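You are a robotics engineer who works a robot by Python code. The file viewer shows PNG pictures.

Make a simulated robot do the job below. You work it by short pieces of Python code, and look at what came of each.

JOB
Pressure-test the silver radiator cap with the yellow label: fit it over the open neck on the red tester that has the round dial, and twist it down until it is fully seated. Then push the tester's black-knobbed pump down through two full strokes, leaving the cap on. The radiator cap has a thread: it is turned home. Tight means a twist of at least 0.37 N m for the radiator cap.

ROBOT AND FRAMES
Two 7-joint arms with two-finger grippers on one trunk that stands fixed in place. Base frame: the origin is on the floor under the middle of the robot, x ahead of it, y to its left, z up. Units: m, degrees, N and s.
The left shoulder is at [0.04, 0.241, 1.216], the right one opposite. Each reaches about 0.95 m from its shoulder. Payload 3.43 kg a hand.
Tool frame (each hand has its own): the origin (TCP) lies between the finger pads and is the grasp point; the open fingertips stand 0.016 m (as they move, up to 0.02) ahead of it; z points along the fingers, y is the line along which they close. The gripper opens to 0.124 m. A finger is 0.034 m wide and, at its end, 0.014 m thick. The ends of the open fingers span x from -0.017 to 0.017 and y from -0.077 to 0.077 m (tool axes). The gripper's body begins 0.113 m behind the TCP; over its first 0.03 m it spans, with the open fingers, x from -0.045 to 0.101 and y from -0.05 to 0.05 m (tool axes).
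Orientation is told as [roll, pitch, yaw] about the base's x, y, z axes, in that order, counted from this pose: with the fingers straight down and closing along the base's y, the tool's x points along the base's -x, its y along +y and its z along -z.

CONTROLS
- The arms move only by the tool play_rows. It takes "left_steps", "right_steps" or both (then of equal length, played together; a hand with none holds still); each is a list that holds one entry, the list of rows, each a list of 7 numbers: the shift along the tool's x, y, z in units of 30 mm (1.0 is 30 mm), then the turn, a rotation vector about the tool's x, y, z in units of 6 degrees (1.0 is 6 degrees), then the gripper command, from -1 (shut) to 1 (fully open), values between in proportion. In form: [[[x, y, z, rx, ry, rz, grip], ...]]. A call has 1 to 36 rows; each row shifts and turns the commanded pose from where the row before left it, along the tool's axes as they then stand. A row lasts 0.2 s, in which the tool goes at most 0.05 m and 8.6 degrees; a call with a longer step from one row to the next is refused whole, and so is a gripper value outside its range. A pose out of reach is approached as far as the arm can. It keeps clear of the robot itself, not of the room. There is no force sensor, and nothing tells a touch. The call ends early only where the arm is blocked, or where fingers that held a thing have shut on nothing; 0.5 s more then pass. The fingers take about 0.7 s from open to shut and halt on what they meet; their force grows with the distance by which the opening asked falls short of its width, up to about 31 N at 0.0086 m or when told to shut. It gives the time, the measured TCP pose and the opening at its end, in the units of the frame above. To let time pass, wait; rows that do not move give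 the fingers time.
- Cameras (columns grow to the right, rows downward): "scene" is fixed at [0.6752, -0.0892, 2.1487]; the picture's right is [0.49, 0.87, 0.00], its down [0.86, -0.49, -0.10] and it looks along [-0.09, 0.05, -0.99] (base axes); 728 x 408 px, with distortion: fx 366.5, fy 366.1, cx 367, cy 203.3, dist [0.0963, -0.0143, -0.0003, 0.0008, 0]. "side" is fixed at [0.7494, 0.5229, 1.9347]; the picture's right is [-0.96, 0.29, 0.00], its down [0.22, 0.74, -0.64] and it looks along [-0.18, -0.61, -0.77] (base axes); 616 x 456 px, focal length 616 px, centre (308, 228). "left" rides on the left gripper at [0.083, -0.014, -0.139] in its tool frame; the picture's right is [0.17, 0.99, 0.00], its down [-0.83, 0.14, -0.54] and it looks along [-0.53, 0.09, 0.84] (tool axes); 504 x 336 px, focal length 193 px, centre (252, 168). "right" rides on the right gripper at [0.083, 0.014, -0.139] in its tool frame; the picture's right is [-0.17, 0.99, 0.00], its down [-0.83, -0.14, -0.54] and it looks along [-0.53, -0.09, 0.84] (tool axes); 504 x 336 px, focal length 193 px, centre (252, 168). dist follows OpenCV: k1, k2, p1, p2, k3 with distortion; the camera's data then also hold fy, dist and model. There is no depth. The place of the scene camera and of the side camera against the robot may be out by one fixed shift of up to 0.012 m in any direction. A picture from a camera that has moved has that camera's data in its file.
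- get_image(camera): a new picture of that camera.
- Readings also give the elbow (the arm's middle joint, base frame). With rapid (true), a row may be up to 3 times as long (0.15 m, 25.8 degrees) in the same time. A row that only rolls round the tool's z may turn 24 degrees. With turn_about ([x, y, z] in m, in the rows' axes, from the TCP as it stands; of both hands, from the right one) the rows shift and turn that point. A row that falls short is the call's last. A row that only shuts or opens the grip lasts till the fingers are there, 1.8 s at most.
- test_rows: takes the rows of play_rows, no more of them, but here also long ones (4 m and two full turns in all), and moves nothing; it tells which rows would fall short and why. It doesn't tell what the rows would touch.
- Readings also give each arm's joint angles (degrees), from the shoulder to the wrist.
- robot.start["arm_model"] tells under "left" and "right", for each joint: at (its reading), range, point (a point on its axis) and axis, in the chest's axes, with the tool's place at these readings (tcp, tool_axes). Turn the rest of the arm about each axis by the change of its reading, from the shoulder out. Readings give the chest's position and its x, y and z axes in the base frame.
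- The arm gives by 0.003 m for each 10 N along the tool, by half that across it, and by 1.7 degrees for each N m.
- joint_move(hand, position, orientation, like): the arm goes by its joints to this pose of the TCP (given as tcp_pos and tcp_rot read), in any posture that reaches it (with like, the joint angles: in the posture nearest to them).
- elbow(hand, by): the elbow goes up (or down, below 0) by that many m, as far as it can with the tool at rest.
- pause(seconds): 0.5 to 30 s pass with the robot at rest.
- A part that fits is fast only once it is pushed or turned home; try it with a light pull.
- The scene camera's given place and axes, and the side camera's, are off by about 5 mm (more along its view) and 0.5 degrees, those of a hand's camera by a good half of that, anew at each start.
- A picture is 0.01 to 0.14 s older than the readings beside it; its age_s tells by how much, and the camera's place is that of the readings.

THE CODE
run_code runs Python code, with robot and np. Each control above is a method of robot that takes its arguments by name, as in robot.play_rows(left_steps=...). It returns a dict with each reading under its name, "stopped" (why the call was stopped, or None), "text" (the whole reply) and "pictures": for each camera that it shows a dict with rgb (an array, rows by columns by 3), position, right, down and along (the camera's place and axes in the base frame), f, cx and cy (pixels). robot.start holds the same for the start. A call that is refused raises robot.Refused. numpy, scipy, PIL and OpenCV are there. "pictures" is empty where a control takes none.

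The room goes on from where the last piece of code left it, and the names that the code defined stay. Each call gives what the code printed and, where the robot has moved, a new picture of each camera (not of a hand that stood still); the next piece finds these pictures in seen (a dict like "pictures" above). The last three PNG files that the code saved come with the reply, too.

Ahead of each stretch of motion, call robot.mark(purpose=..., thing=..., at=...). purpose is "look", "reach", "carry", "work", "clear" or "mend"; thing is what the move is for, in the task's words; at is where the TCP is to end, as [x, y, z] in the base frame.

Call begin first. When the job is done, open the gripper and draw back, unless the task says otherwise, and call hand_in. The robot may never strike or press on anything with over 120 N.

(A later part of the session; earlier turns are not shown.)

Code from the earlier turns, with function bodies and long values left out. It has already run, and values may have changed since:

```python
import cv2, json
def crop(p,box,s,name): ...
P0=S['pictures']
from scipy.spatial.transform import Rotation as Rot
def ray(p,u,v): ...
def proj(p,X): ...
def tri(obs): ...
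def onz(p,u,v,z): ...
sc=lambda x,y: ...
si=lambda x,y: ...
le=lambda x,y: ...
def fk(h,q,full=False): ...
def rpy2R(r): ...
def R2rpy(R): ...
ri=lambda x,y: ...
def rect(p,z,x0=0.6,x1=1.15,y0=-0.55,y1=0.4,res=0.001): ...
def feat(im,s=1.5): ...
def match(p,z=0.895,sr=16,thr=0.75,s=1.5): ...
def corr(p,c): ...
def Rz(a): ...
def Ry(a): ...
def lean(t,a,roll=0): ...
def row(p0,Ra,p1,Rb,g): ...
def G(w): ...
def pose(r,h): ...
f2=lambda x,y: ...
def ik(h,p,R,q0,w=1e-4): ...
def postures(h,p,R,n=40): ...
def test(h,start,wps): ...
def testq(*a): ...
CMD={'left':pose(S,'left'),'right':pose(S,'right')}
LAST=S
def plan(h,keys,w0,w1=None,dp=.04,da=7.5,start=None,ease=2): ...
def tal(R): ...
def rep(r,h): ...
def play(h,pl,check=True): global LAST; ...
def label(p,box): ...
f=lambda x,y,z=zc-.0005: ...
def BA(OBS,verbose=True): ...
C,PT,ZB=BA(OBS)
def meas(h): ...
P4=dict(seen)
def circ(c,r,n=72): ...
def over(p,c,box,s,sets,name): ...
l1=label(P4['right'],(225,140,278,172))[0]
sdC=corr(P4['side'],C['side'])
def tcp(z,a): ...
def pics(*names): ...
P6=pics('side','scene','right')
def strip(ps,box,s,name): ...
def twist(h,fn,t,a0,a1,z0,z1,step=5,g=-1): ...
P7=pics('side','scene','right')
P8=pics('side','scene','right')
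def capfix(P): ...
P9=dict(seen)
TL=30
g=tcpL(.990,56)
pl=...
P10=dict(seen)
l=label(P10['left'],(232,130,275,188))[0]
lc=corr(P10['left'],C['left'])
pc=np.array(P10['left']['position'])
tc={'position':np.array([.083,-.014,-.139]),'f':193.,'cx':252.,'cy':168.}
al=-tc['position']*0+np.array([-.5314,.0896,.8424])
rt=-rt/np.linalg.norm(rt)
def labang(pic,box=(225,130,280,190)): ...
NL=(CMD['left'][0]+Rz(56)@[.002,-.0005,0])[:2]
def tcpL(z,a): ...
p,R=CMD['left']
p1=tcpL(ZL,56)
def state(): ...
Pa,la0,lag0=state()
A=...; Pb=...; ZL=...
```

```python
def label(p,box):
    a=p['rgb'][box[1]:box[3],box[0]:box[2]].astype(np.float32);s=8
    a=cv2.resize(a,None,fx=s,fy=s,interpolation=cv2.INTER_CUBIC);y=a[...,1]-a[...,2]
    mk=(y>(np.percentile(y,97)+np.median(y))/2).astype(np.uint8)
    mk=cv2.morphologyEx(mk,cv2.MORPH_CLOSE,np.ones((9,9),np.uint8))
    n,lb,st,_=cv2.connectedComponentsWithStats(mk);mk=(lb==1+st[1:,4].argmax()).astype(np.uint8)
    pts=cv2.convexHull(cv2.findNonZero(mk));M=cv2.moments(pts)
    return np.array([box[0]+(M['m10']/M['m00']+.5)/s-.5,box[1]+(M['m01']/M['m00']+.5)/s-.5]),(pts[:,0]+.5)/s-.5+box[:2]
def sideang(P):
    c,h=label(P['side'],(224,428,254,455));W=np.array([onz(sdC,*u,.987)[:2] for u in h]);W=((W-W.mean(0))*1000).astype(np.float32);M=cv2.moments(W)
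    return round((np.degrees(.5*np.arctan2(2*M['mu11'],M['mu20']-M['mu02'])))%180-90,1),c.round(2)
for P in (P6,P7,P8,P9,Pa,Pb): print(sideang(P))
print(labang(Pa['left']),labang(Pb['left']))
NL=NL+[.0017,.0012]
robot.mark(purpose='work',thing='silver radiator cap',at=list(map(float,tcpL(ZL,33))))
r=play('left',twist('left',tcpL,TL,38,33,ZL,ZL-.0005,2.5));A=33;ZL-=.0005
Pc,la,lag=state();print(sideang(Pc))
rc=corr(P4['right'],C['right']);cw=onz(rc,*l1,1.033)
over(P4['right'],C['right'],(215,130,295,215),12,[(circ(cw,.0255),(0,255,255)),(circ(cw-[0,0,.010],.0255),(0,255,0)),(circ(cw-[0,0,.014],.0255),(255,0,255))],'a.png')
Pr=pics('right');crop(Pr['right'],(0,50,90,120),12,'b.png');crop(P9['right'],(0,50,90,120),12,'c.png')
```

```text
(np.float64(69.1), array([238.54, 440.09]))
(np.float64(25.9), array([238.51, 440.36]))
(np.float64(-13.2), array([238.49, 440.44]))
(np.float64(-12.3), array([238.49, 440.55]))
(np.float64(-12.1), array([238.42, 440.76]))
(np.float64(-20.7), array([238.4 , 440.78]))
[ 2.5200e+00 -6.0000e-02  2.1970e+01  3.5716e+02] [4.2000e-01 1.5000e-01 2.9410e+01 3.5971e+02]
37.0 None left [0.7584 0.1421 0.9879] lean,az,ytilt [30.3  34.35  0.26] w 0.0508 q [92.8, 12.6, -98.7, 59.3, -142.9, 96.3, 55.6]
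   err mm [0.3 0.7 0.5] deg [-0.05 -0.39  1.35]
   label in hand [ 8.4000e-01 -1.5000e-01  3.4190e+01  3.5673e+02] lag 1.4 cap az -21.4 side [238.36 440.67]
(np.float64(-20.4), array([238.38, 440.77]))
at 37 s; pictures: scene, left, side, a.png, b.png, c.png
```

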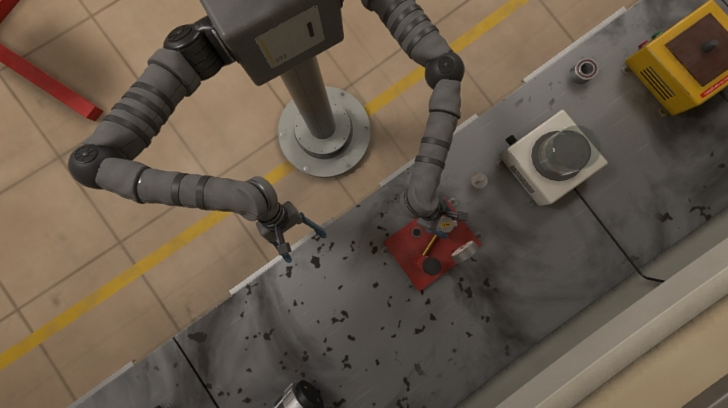

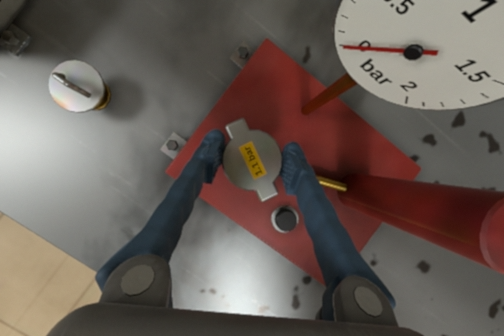

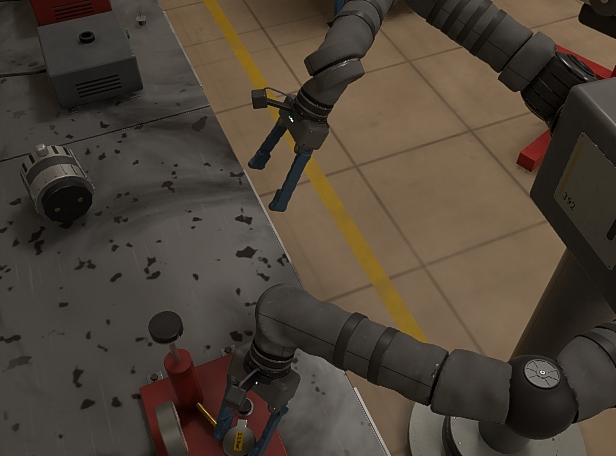

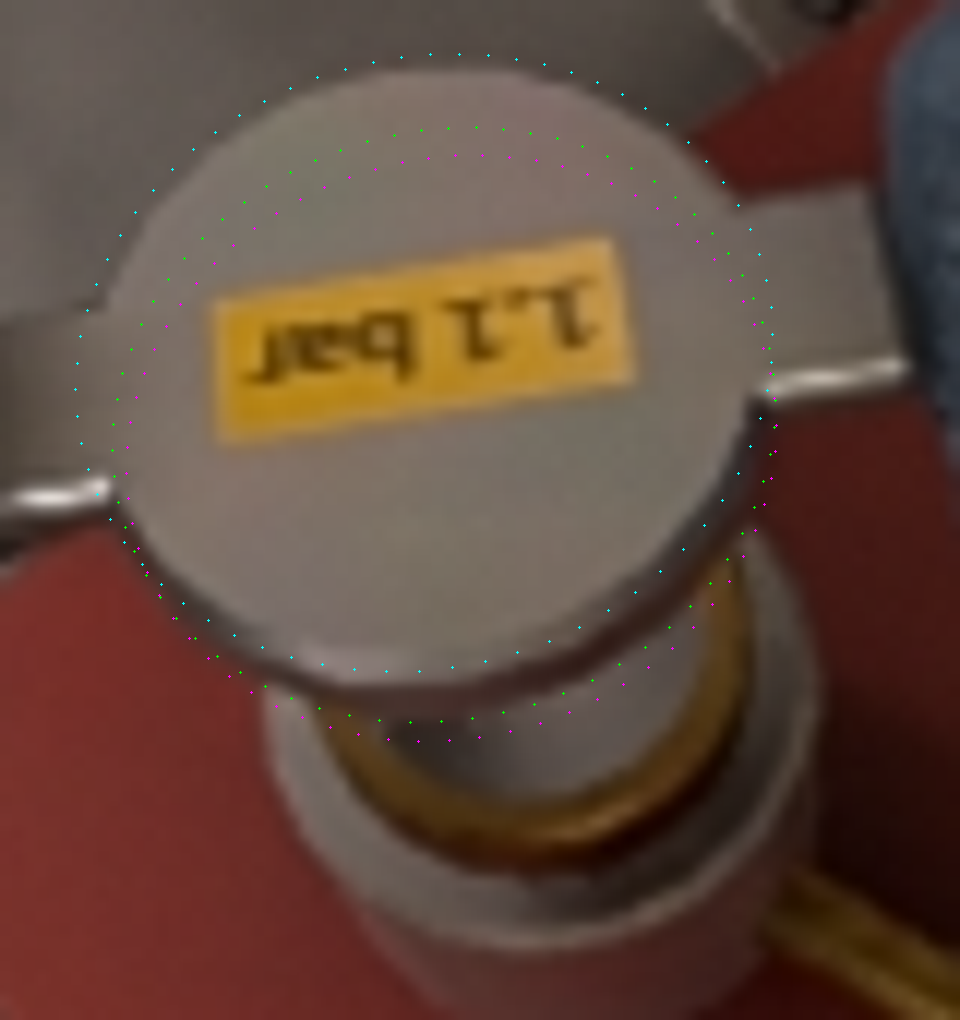

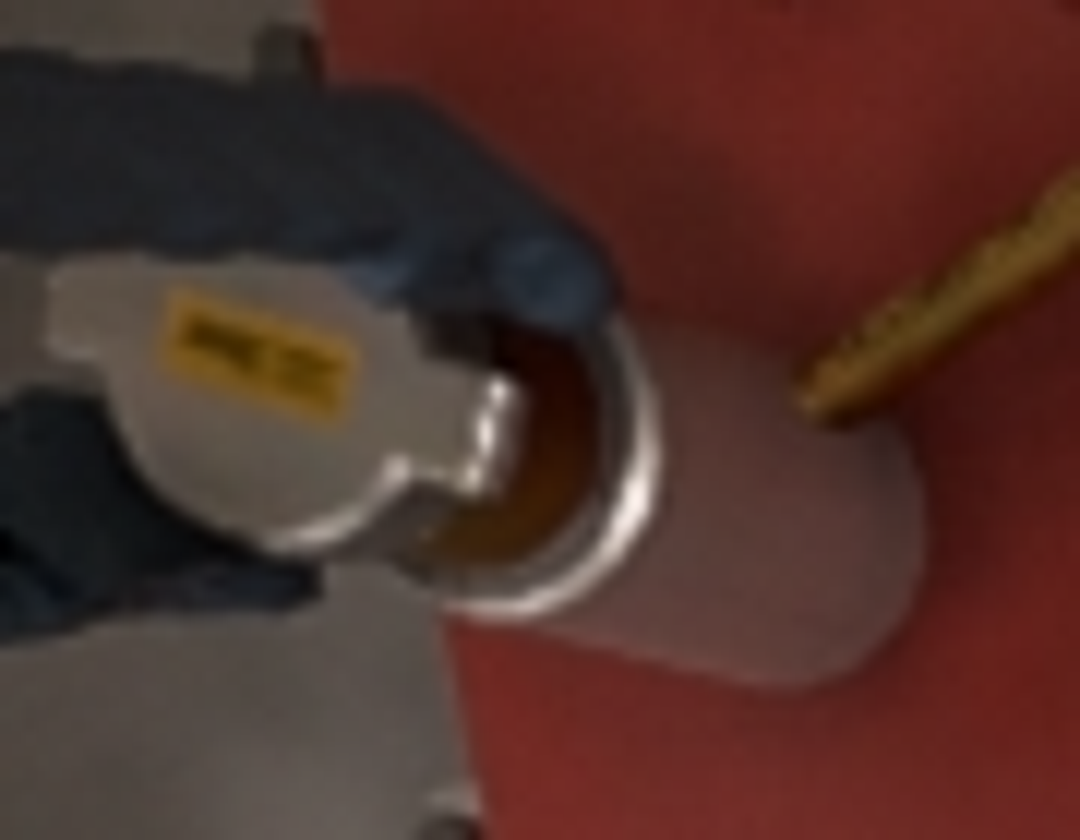

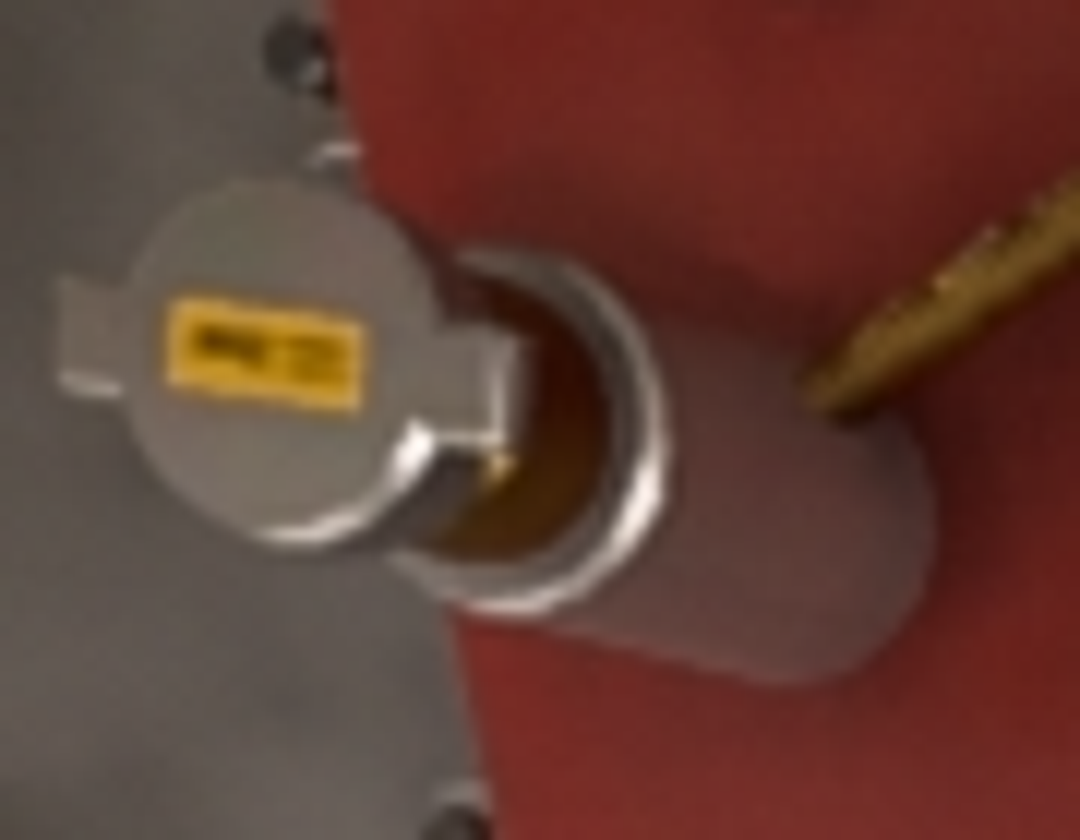

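```python
robot.mark(purpose='work',thing='silver radiator cap',at=list(map(float,tcpL(ZL+.004,34.2))))
r=play('left',twist('left',tcpL,TL,33,34.2,ZL,ZL+.004,.61));A=34.2;ZL+=.004
Pd,la,lag=state();print(sideang(Pd))
print('barrel top',tri([(sdC,*si(488,455)[1:]),(corr(P0['left'],C[id(P0['left'])]),*le(215,465)[1:]),(corr(P0['right'],C[id(P0['right'])]),*ri(553,476)[1:])]))
K=PT['knob']
over(P0['side'],C['side'],(135,300,215,400),10,[(circ(K,.0245),(0,255,255)),(circ(K-[0,0,.018],.0245),(0,255,0)),(circ(np.r_[K[:2],1.06],.021),(255,0,255))],'a.png')
```

```text
37.7 None left [0.7584 0.1421 0.9879] lean,az,ytilt [30.2  34.25  0.26] w 0.0508 q [92.8, 12.6, -98.7, 59.3, -142.7, 96.3, 55.4]
   err mm [ 0.3  0.7 -3.5] deg [-0.1  -0.31  0.05]
   label in hand [ 7.4000e-01 -1.6000e-01  3.4330e+01  3.5614e+02] lag 0.07 cap az -21.4 side [238.36 440.69]
(np.float64(-20.3), array([238.38, 440.78]))
barrel top (array([0.8209, 0.0178, 1.0581]), [0.0007, 0.0017, 0.0018])
at 38 s; pictures: scene, side, a.png
```

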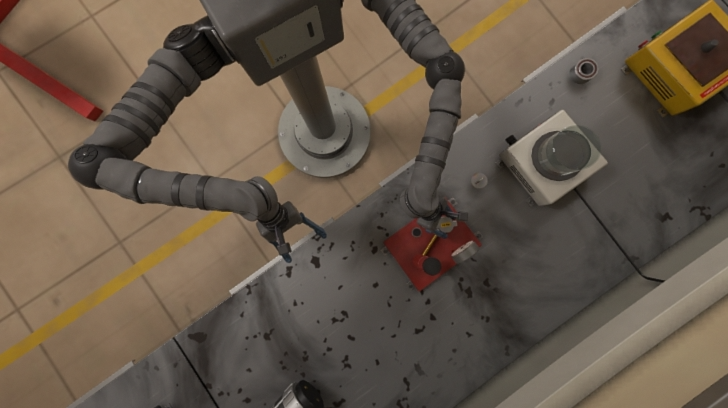

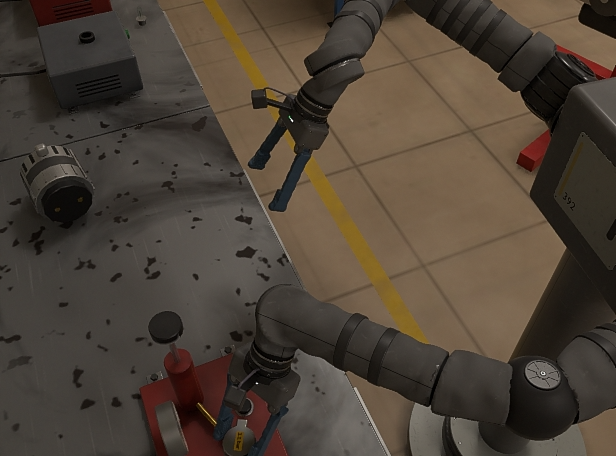

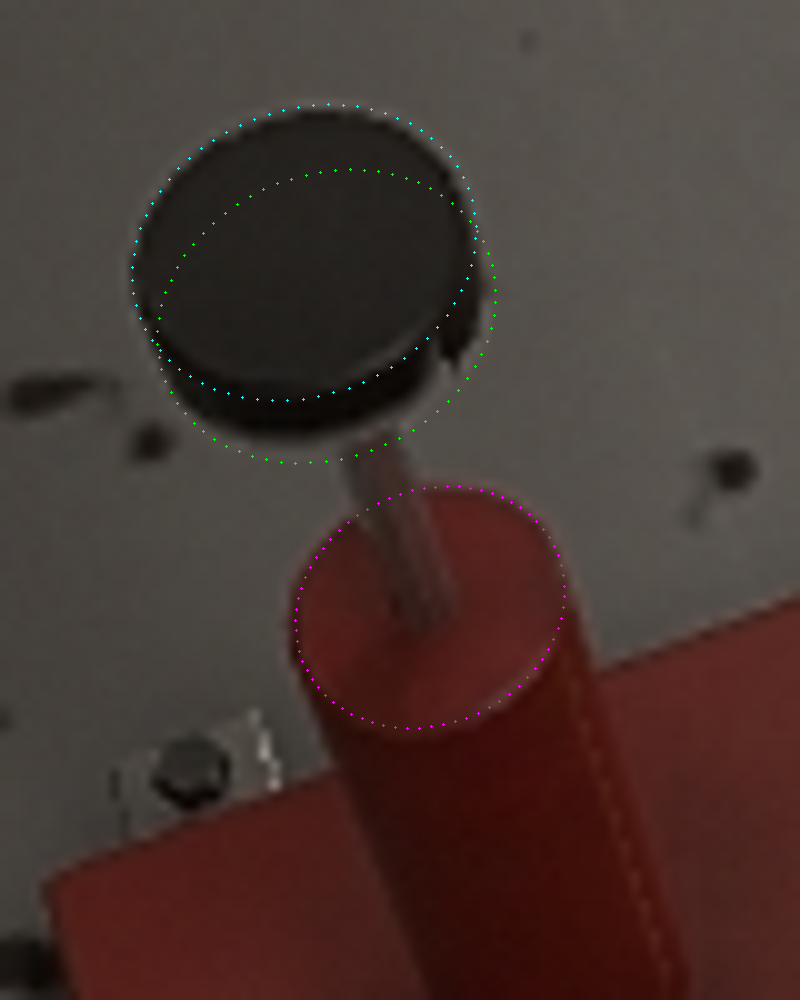

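```python
p,R=CMD['left'];KX=np.array([.820,.018]);TP,AP=45,-12
rows,end=plan('left',[[*p,TL,A,0],[.742,.132,1.07,32,28,0],[.755,.10,1.205,40,5,0],[.80,.04,1.225,44,-9,0],[*KX,1.208,TP,AP,0]],.08,dp=.03)
n=len(rows)
for i,rw in enumerate(rows): rw[6]=G(np.interp(i,[2,n-4],[.08,0]))
rows=[[0]*6+[G(.08)]]+rows
print(test('left',CMD['left'],[([.755,.10,1.205],lean(40,5)),([*KX,1.208],lean(TP,AP)),([*KX,1.09],lean(TP,AP))]))
robot.mark(purpose='reach',thing='black-knobbed pump',at=[.82,.018,1.208])
r=play('left',(rows,end))
```

```text
every row is in reach
41.9 None left [0.8197 0.0199 1.2064] lean,az,ytilt [ 45. -12.   0.] w 0.0003 q [103.6, 7.4, -86.6, 50.4, -128.8, 76.2, 13.9]
   err mm [-0.3  1.9 -1.6] deg [-0.  0.  0.]
at 42 s; pictures: scene, left, side
```

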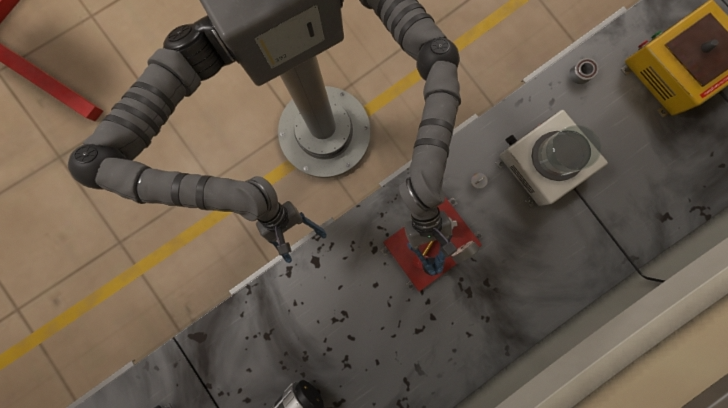

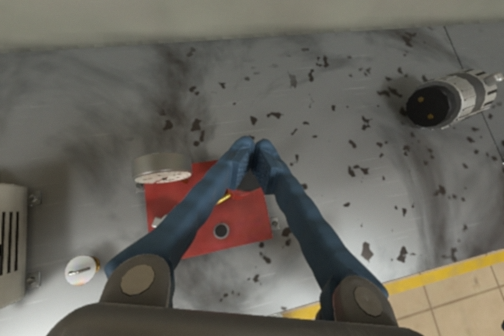

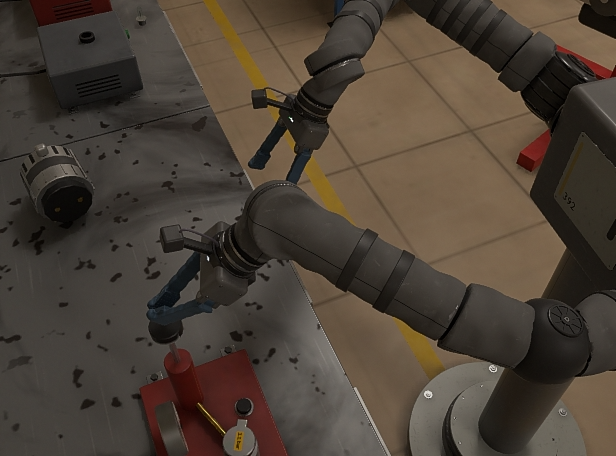

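```python
P11=dict(seen)
def vert(z,step,check=False):
    p,R=CMD['left'];n=int(np.ceil(abs(z-p[2])/step-1e-6));q=np.r_[KX,z];d=(q-p)/n
    r=play('left',([row(p,R,p+d,R,-1)]*n,(q,R)),check);zz=meas('left')[0][2];print('   cmd',round(z,4),'z',round(zz,4),'give mm',round((zz-z)*1000,1));return r,zz
KX=np.array([.820,.0172])
robot.mark(purpose='work',thing='black-knobbed pump',at=[.82,.017,1.11])
zc=1.153;r,zz=vert(zc,.011,True)
LOG=[(zc,zz)]
while not r['stopped'] and zz-zc<.009 and zc>1.09:
    zc-=.008;z0=zz;r,zz=vert(zc,.008);LOG.append((zc,zz))
    if z0-zz<.004: break
P12=pics('left','side','right','scene')
strip([P11['side'],P12['side']],(130,270,230,456),5,'a.png')
crop(P12['left'],(60,100,300,260),5,'b.png')
```

```text
43.4 None left [0.8196 0.0176 1.1576] lean,az,ytilt [ 45.2  -11.83  -0.07] w 0.0003 q [99.7, 9.5, -87.8, 55.6, -131.9, 72.8, 19.6]
   err mm [-0.4  0.4  4.6] deg [ 0.03 -0.21  0.17]
   cmd 1.153 z 1.1581 give mm 5.1
44.1 None left [0.8178 0.0176 1.151 ] lean,az,ytilt [ 45.4  -11.83  -0.07] w 0.0003 q [99.1, 9.8, -88.0, 56.4, -132.5, 72.2, 20.6]
   err mm [-2.2  0.4  6. ] deg [-0.01 -0.41  0.17]
   cmd 1.145 z 1.1513 give mm 6.3
44.9 None left [0.8183 0.0167 1.1428] lean,az,ytilt [ 45.4 -11.8  -0. ] w 0.0003 q [98.4, 9.9, -88.1, 56.7, -132.9, 71.7, 21.2]
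   err mm [-1.7 -0.5  5.8] deg [-0.08 -0.39  0.2 ]
   cmd 1.137 z 1.143 give mm 6.0
45.5 None left [0.8201 0.0177 1.1358] lean,az,ytilt [ 45.4  -11.97   0.07] w 0.0003 q [97.7, 10.3, -88.3, 57.5, -133.4, 71.1, 22.1]
   err mm [0.1 0.5 6.8] deg [-0.15 -0.38  0.03]
   cmd 1.129 z 1.1352 give mm 6.2
46.2 None left [0.8181 0.0176 1.1282] lean,az,ytilt [ 45.6  -11.93  -0.07] w 0.0003 q [97.1, 10.5, -88.4, 58.0, -134.0, 70.5, 22.9]
   err mm [-1.9  0.4  7.2] deg [-0.06 -0.6   0.07]
   cmd 1.121 z 1.1283 give mm 7.3
46.8 None left [0.818  0.0177 1.128 ] lean,az,ytilt [ 46.  -11.9   0. ] w 0.0003 q [96.9, 10.7, -88.4, 58.4, -134.4, 70.1, 23.5]
   err mm [-2.   0.5 15. ] deg [-0.21 -0.98  0.1 ]
   cmd 1.113 z 1.1276 give mm 14.6
at 47 s; pictures: scene, left, side, a.png, b.png
```

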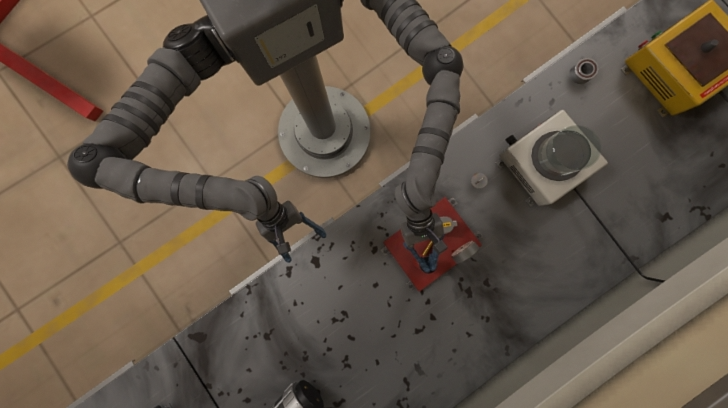

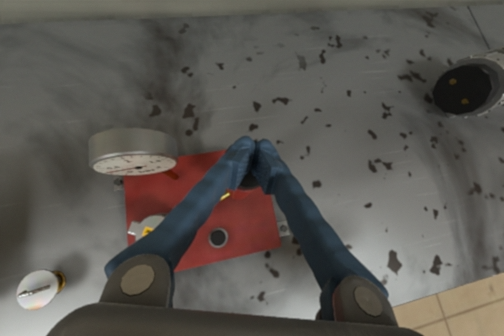

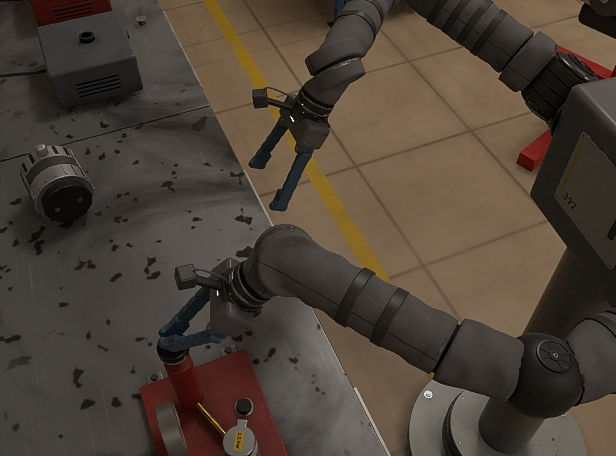

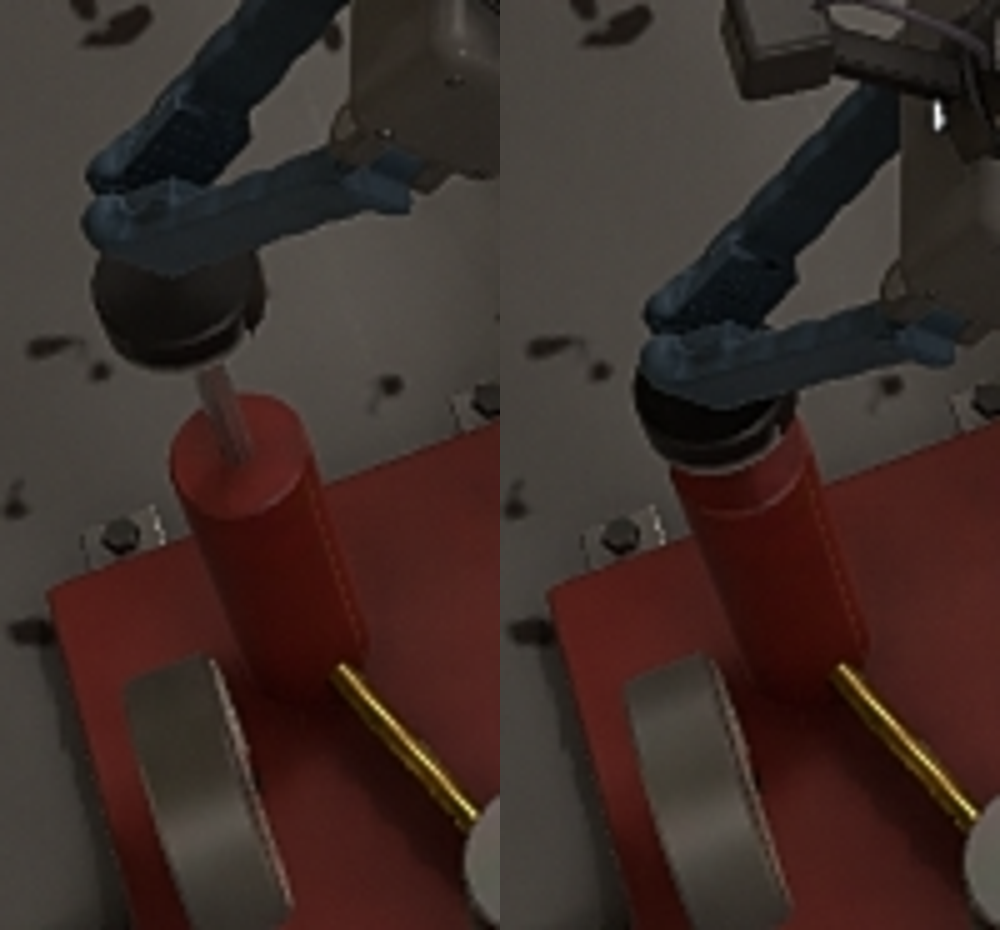

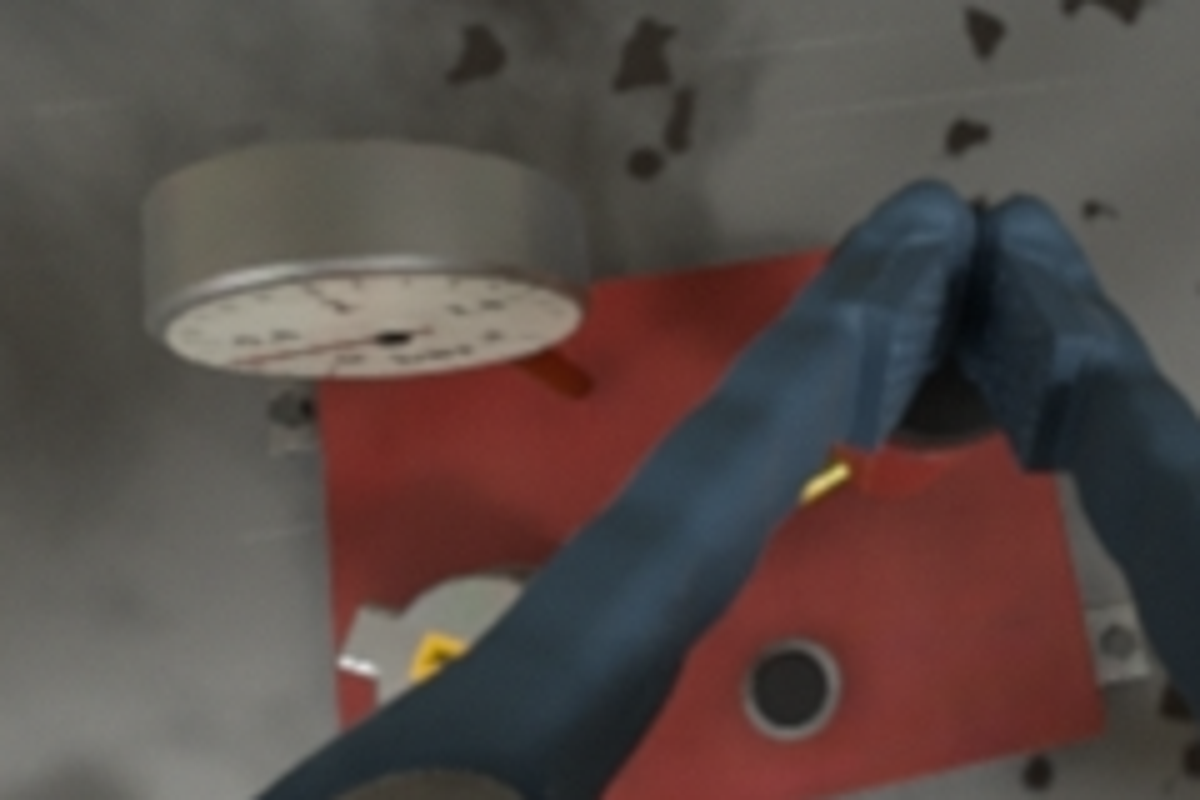

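```python
robot.mark(purpose='work',thing='black-knobbed pump',at=[.82,.017,1.203])
r,zz=vert(1.203,.018)
P13=pics('left','side','right','scene')
strip([P11['side'],P13['side']],(130,270,230,400),6,'a.png')
crop(P13['left'],(110,125,290,225),6,'b.png')
```

```text
48.3 None left [0.8182 0.0168 1.2006] lean,az,ytilt [ 44.9 -11.7   0. ] w 0.0003 q [103.4, 7.7, -87.1, 51.2, -128.8, 75.7, 14.8]
   err mm [-1.8 -0.4 -2.4] deg [0.02 0.1  0.3 ]
   cmd 1.203 z 1.2011 give mm -1.9
at 48 s; pictures: scene, left, side, a.png, b.png
```

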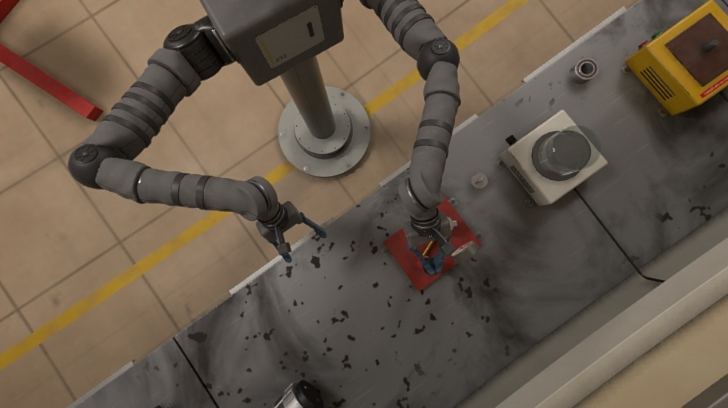

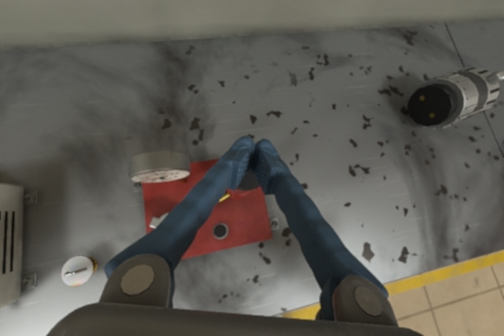

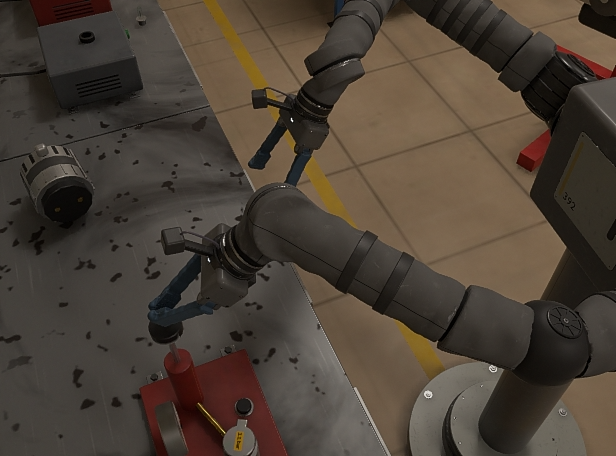

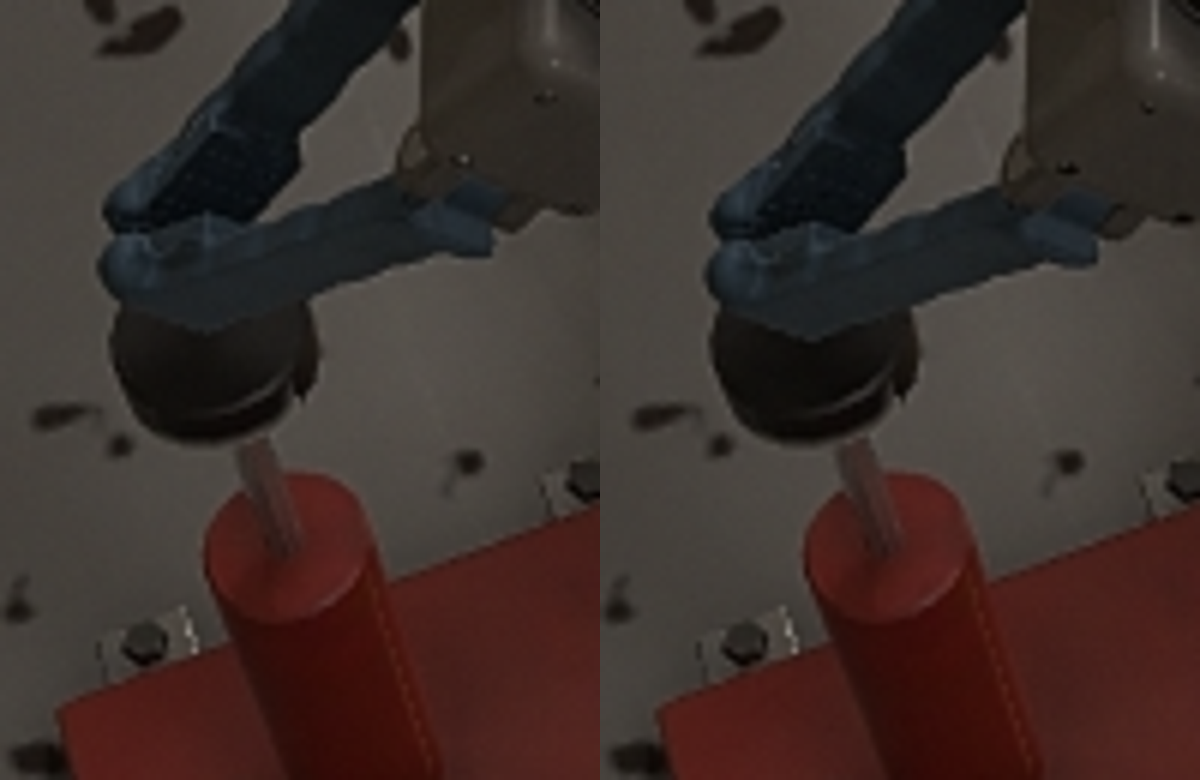

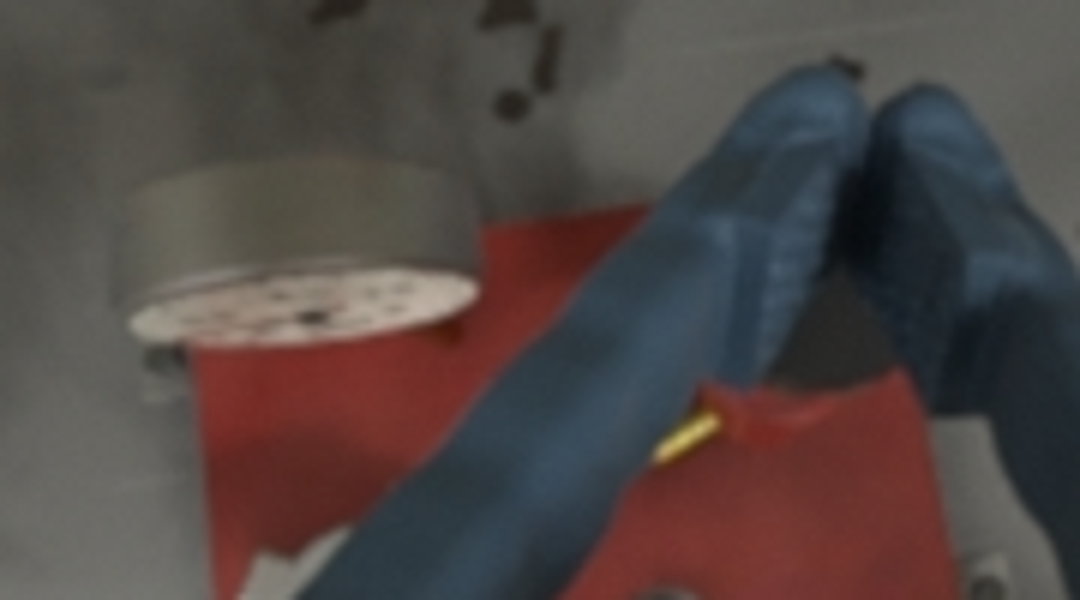

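```python
robot.mark(purpose='work',thing='black-knobbed pump',at=[.82,.017,1.128])
r,zz=vert(1.116,.011)
P14=pics('left','side','right','scene')
strip([P12['side'],P14['side']],(130,290,230,420),6,'a.png')
strip([P12['left'],P14['left']],(80,120,190,190),8,'b.png')
```

```text
50.3 None left [0.8192 0.0163 1.1286] lean,az,ytilt [ 46. -12.  -0.] w 0.0003 q [97.1, 10.6, -88.8, 58.3, -134.0, 69.9, 23.6]
   err mm [-0.8 -0.9 12.6] deg [-0.21 -0.98  0.  ]
   cmd 1.116 z 1.1279 give mm 11.9
at 50 s; pictures: scene, left, side, a.png, b.png
```

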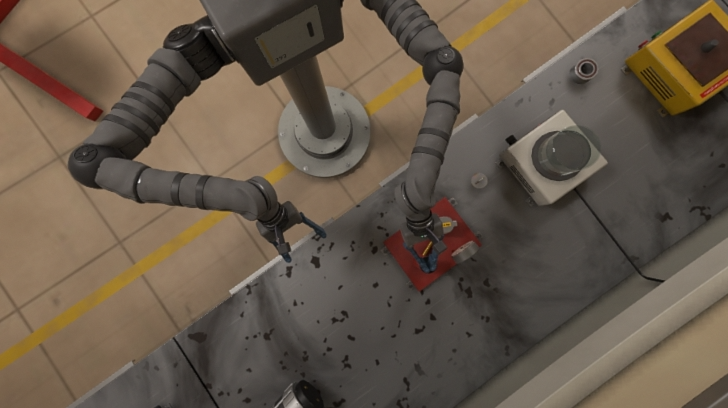

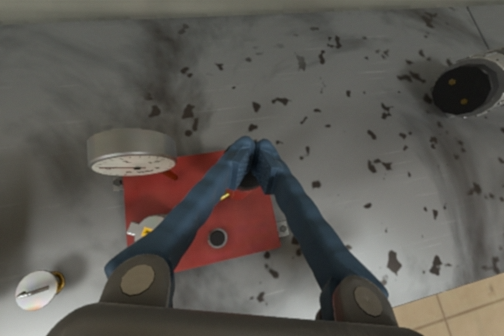

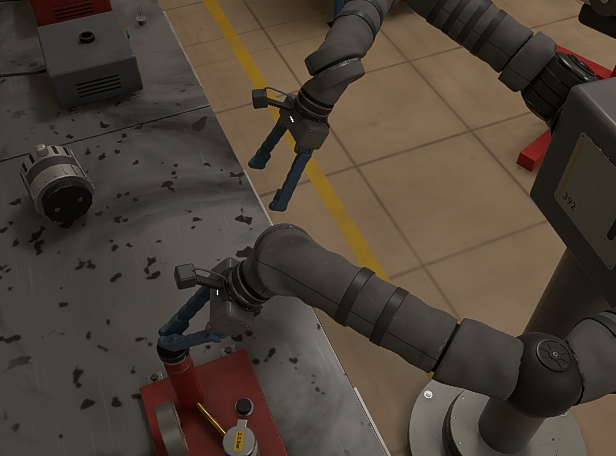

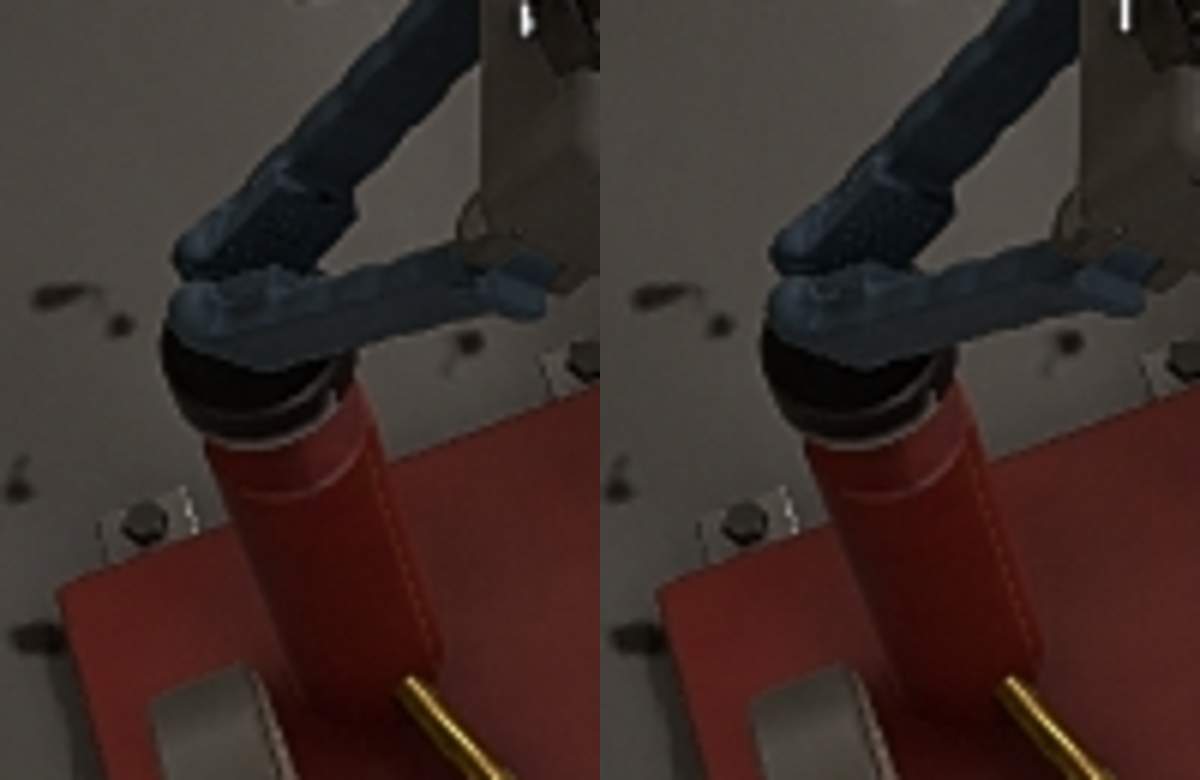

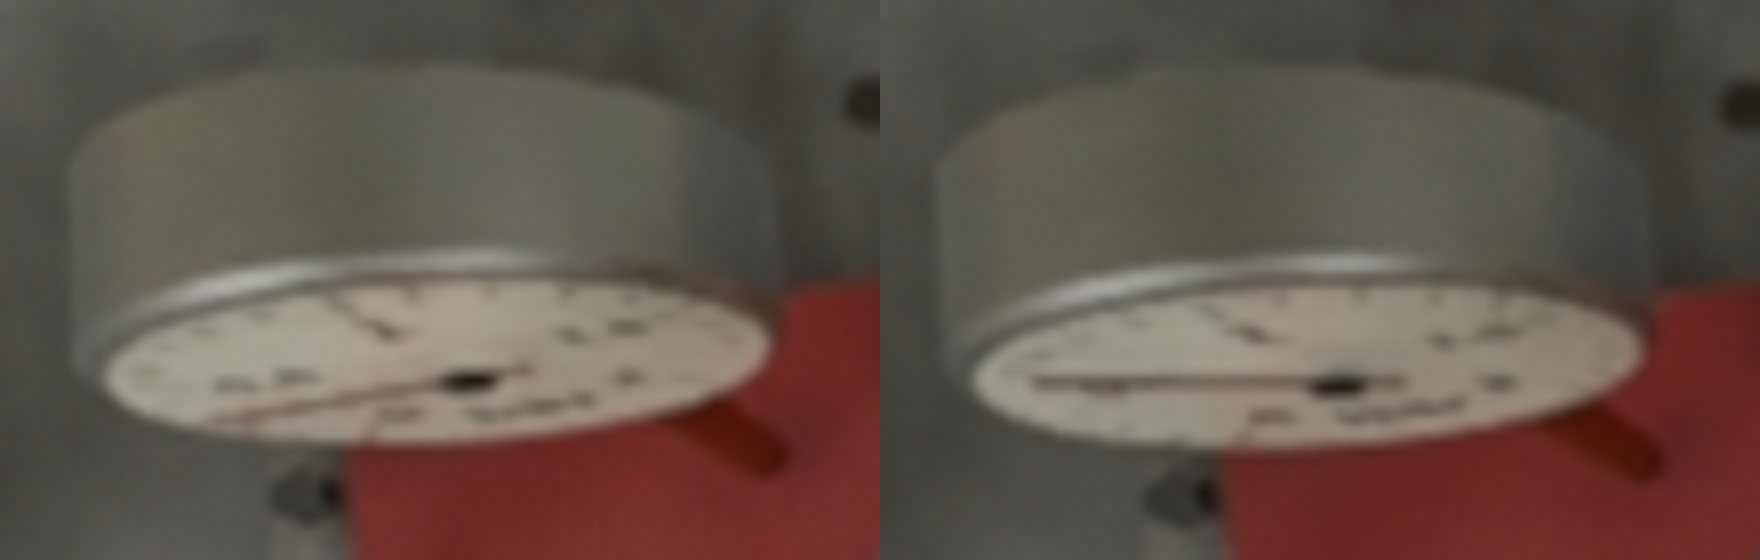

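```python
p,R=CMD['left'];q=np.r_[KX,1.2];up=[row(p,R,p+(q-p)/5,R,-1)]*5
rows,end=plan('left',[[*q,TP,AP,0],[.805,.024,1.235,TP,AP,0],[.64,.14,1.25,42,-10,0]],0,.124,start=(q,R),ease=1)
robot.mark(purpose='clear',thing='black-knobbed pump',at=[.64,.14,1.25])
r=play('left',(up+rows,end))
P15=pics('left','side','scene');print(sideang(P15))
crop(P15['left'],(170,60,350,220),6,'a.png')
strip([P0['scene'],P15['scene']],(350,100,620,360),3,'b.png')
```

```text
53.4 None left [0.639  0.1388 1.2487] lean,az,ytilt [ 42.2  -10.03  -0.07] w 0.1242 q [115.1, 39.2, -88.5, 101.4, -129.0, 92.8, 27.0]
   err mm [-1.  -1.2 -1.3] deg [ 0.04 -0.21 -0.03]
(np.float64(-20.4), array([238.49, 440.59]))
at 53 s; pictures: scene, left, side, a.png, b.png
```

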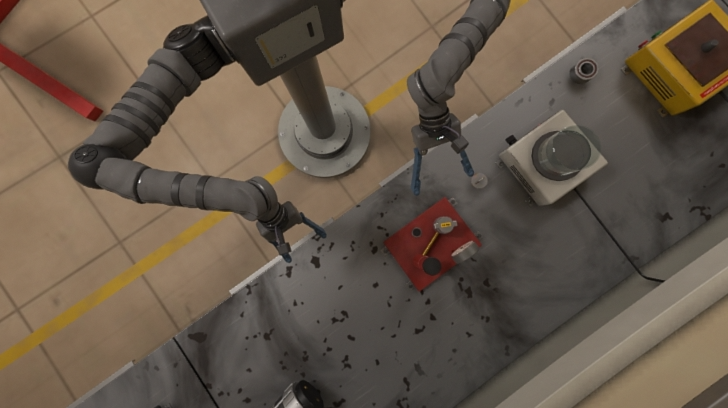

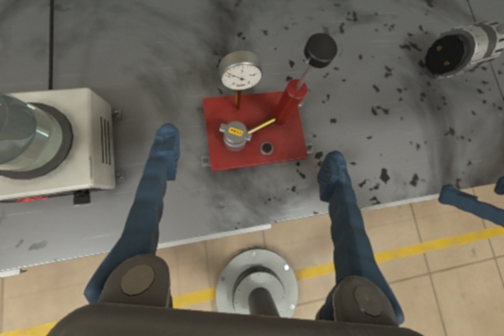

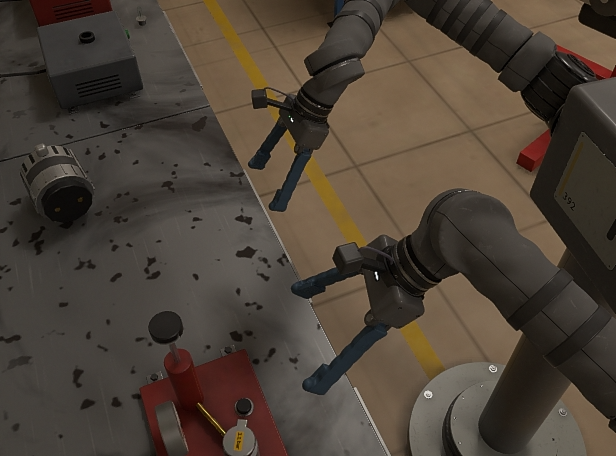

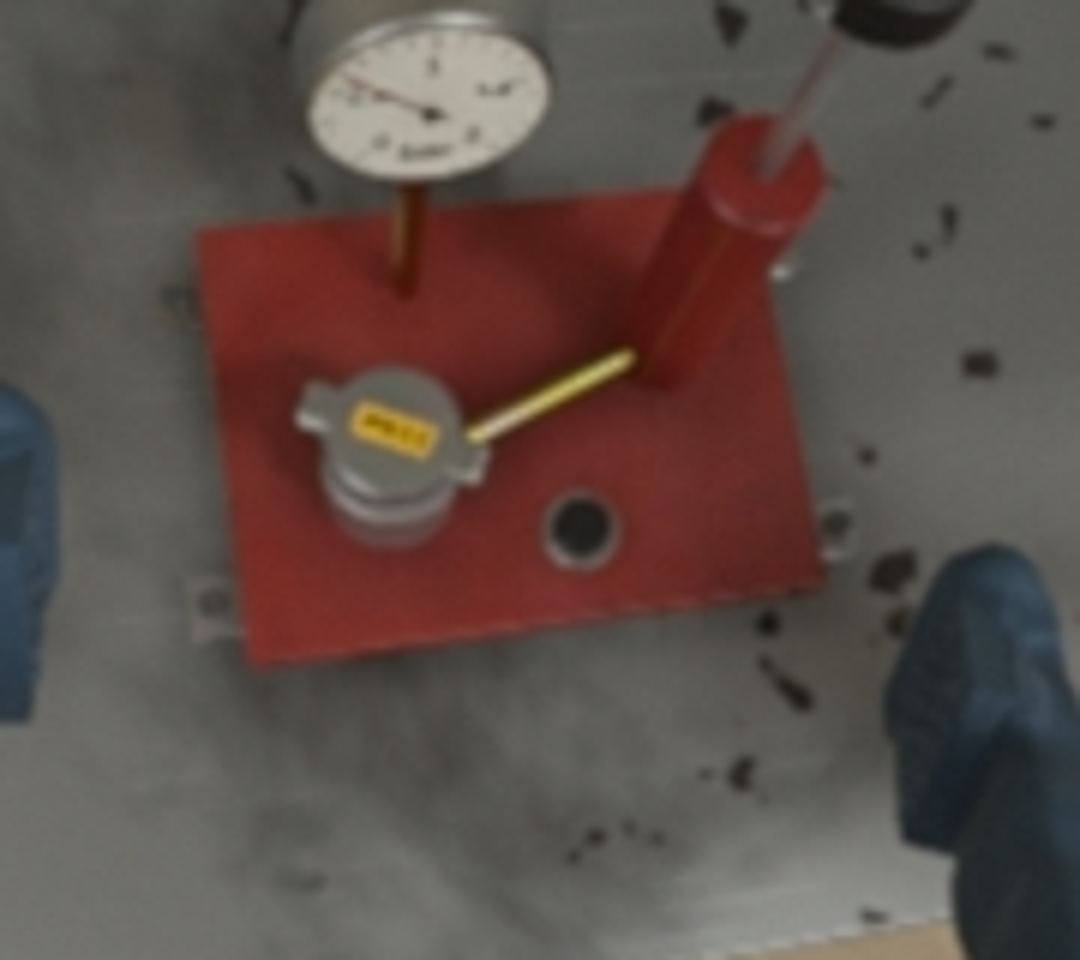

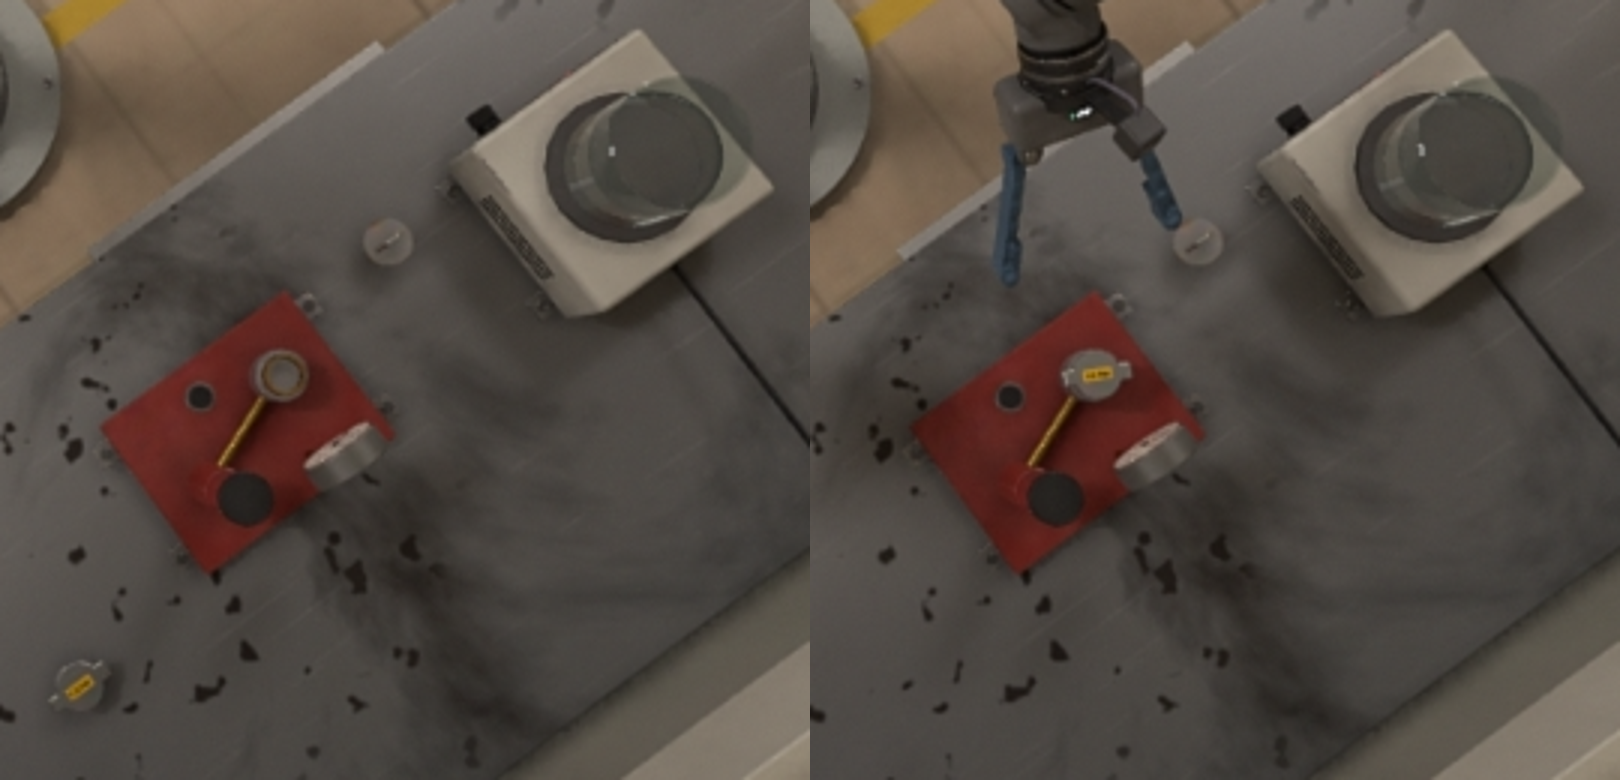

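Request:
hand_in()

```text
Handed in.
```

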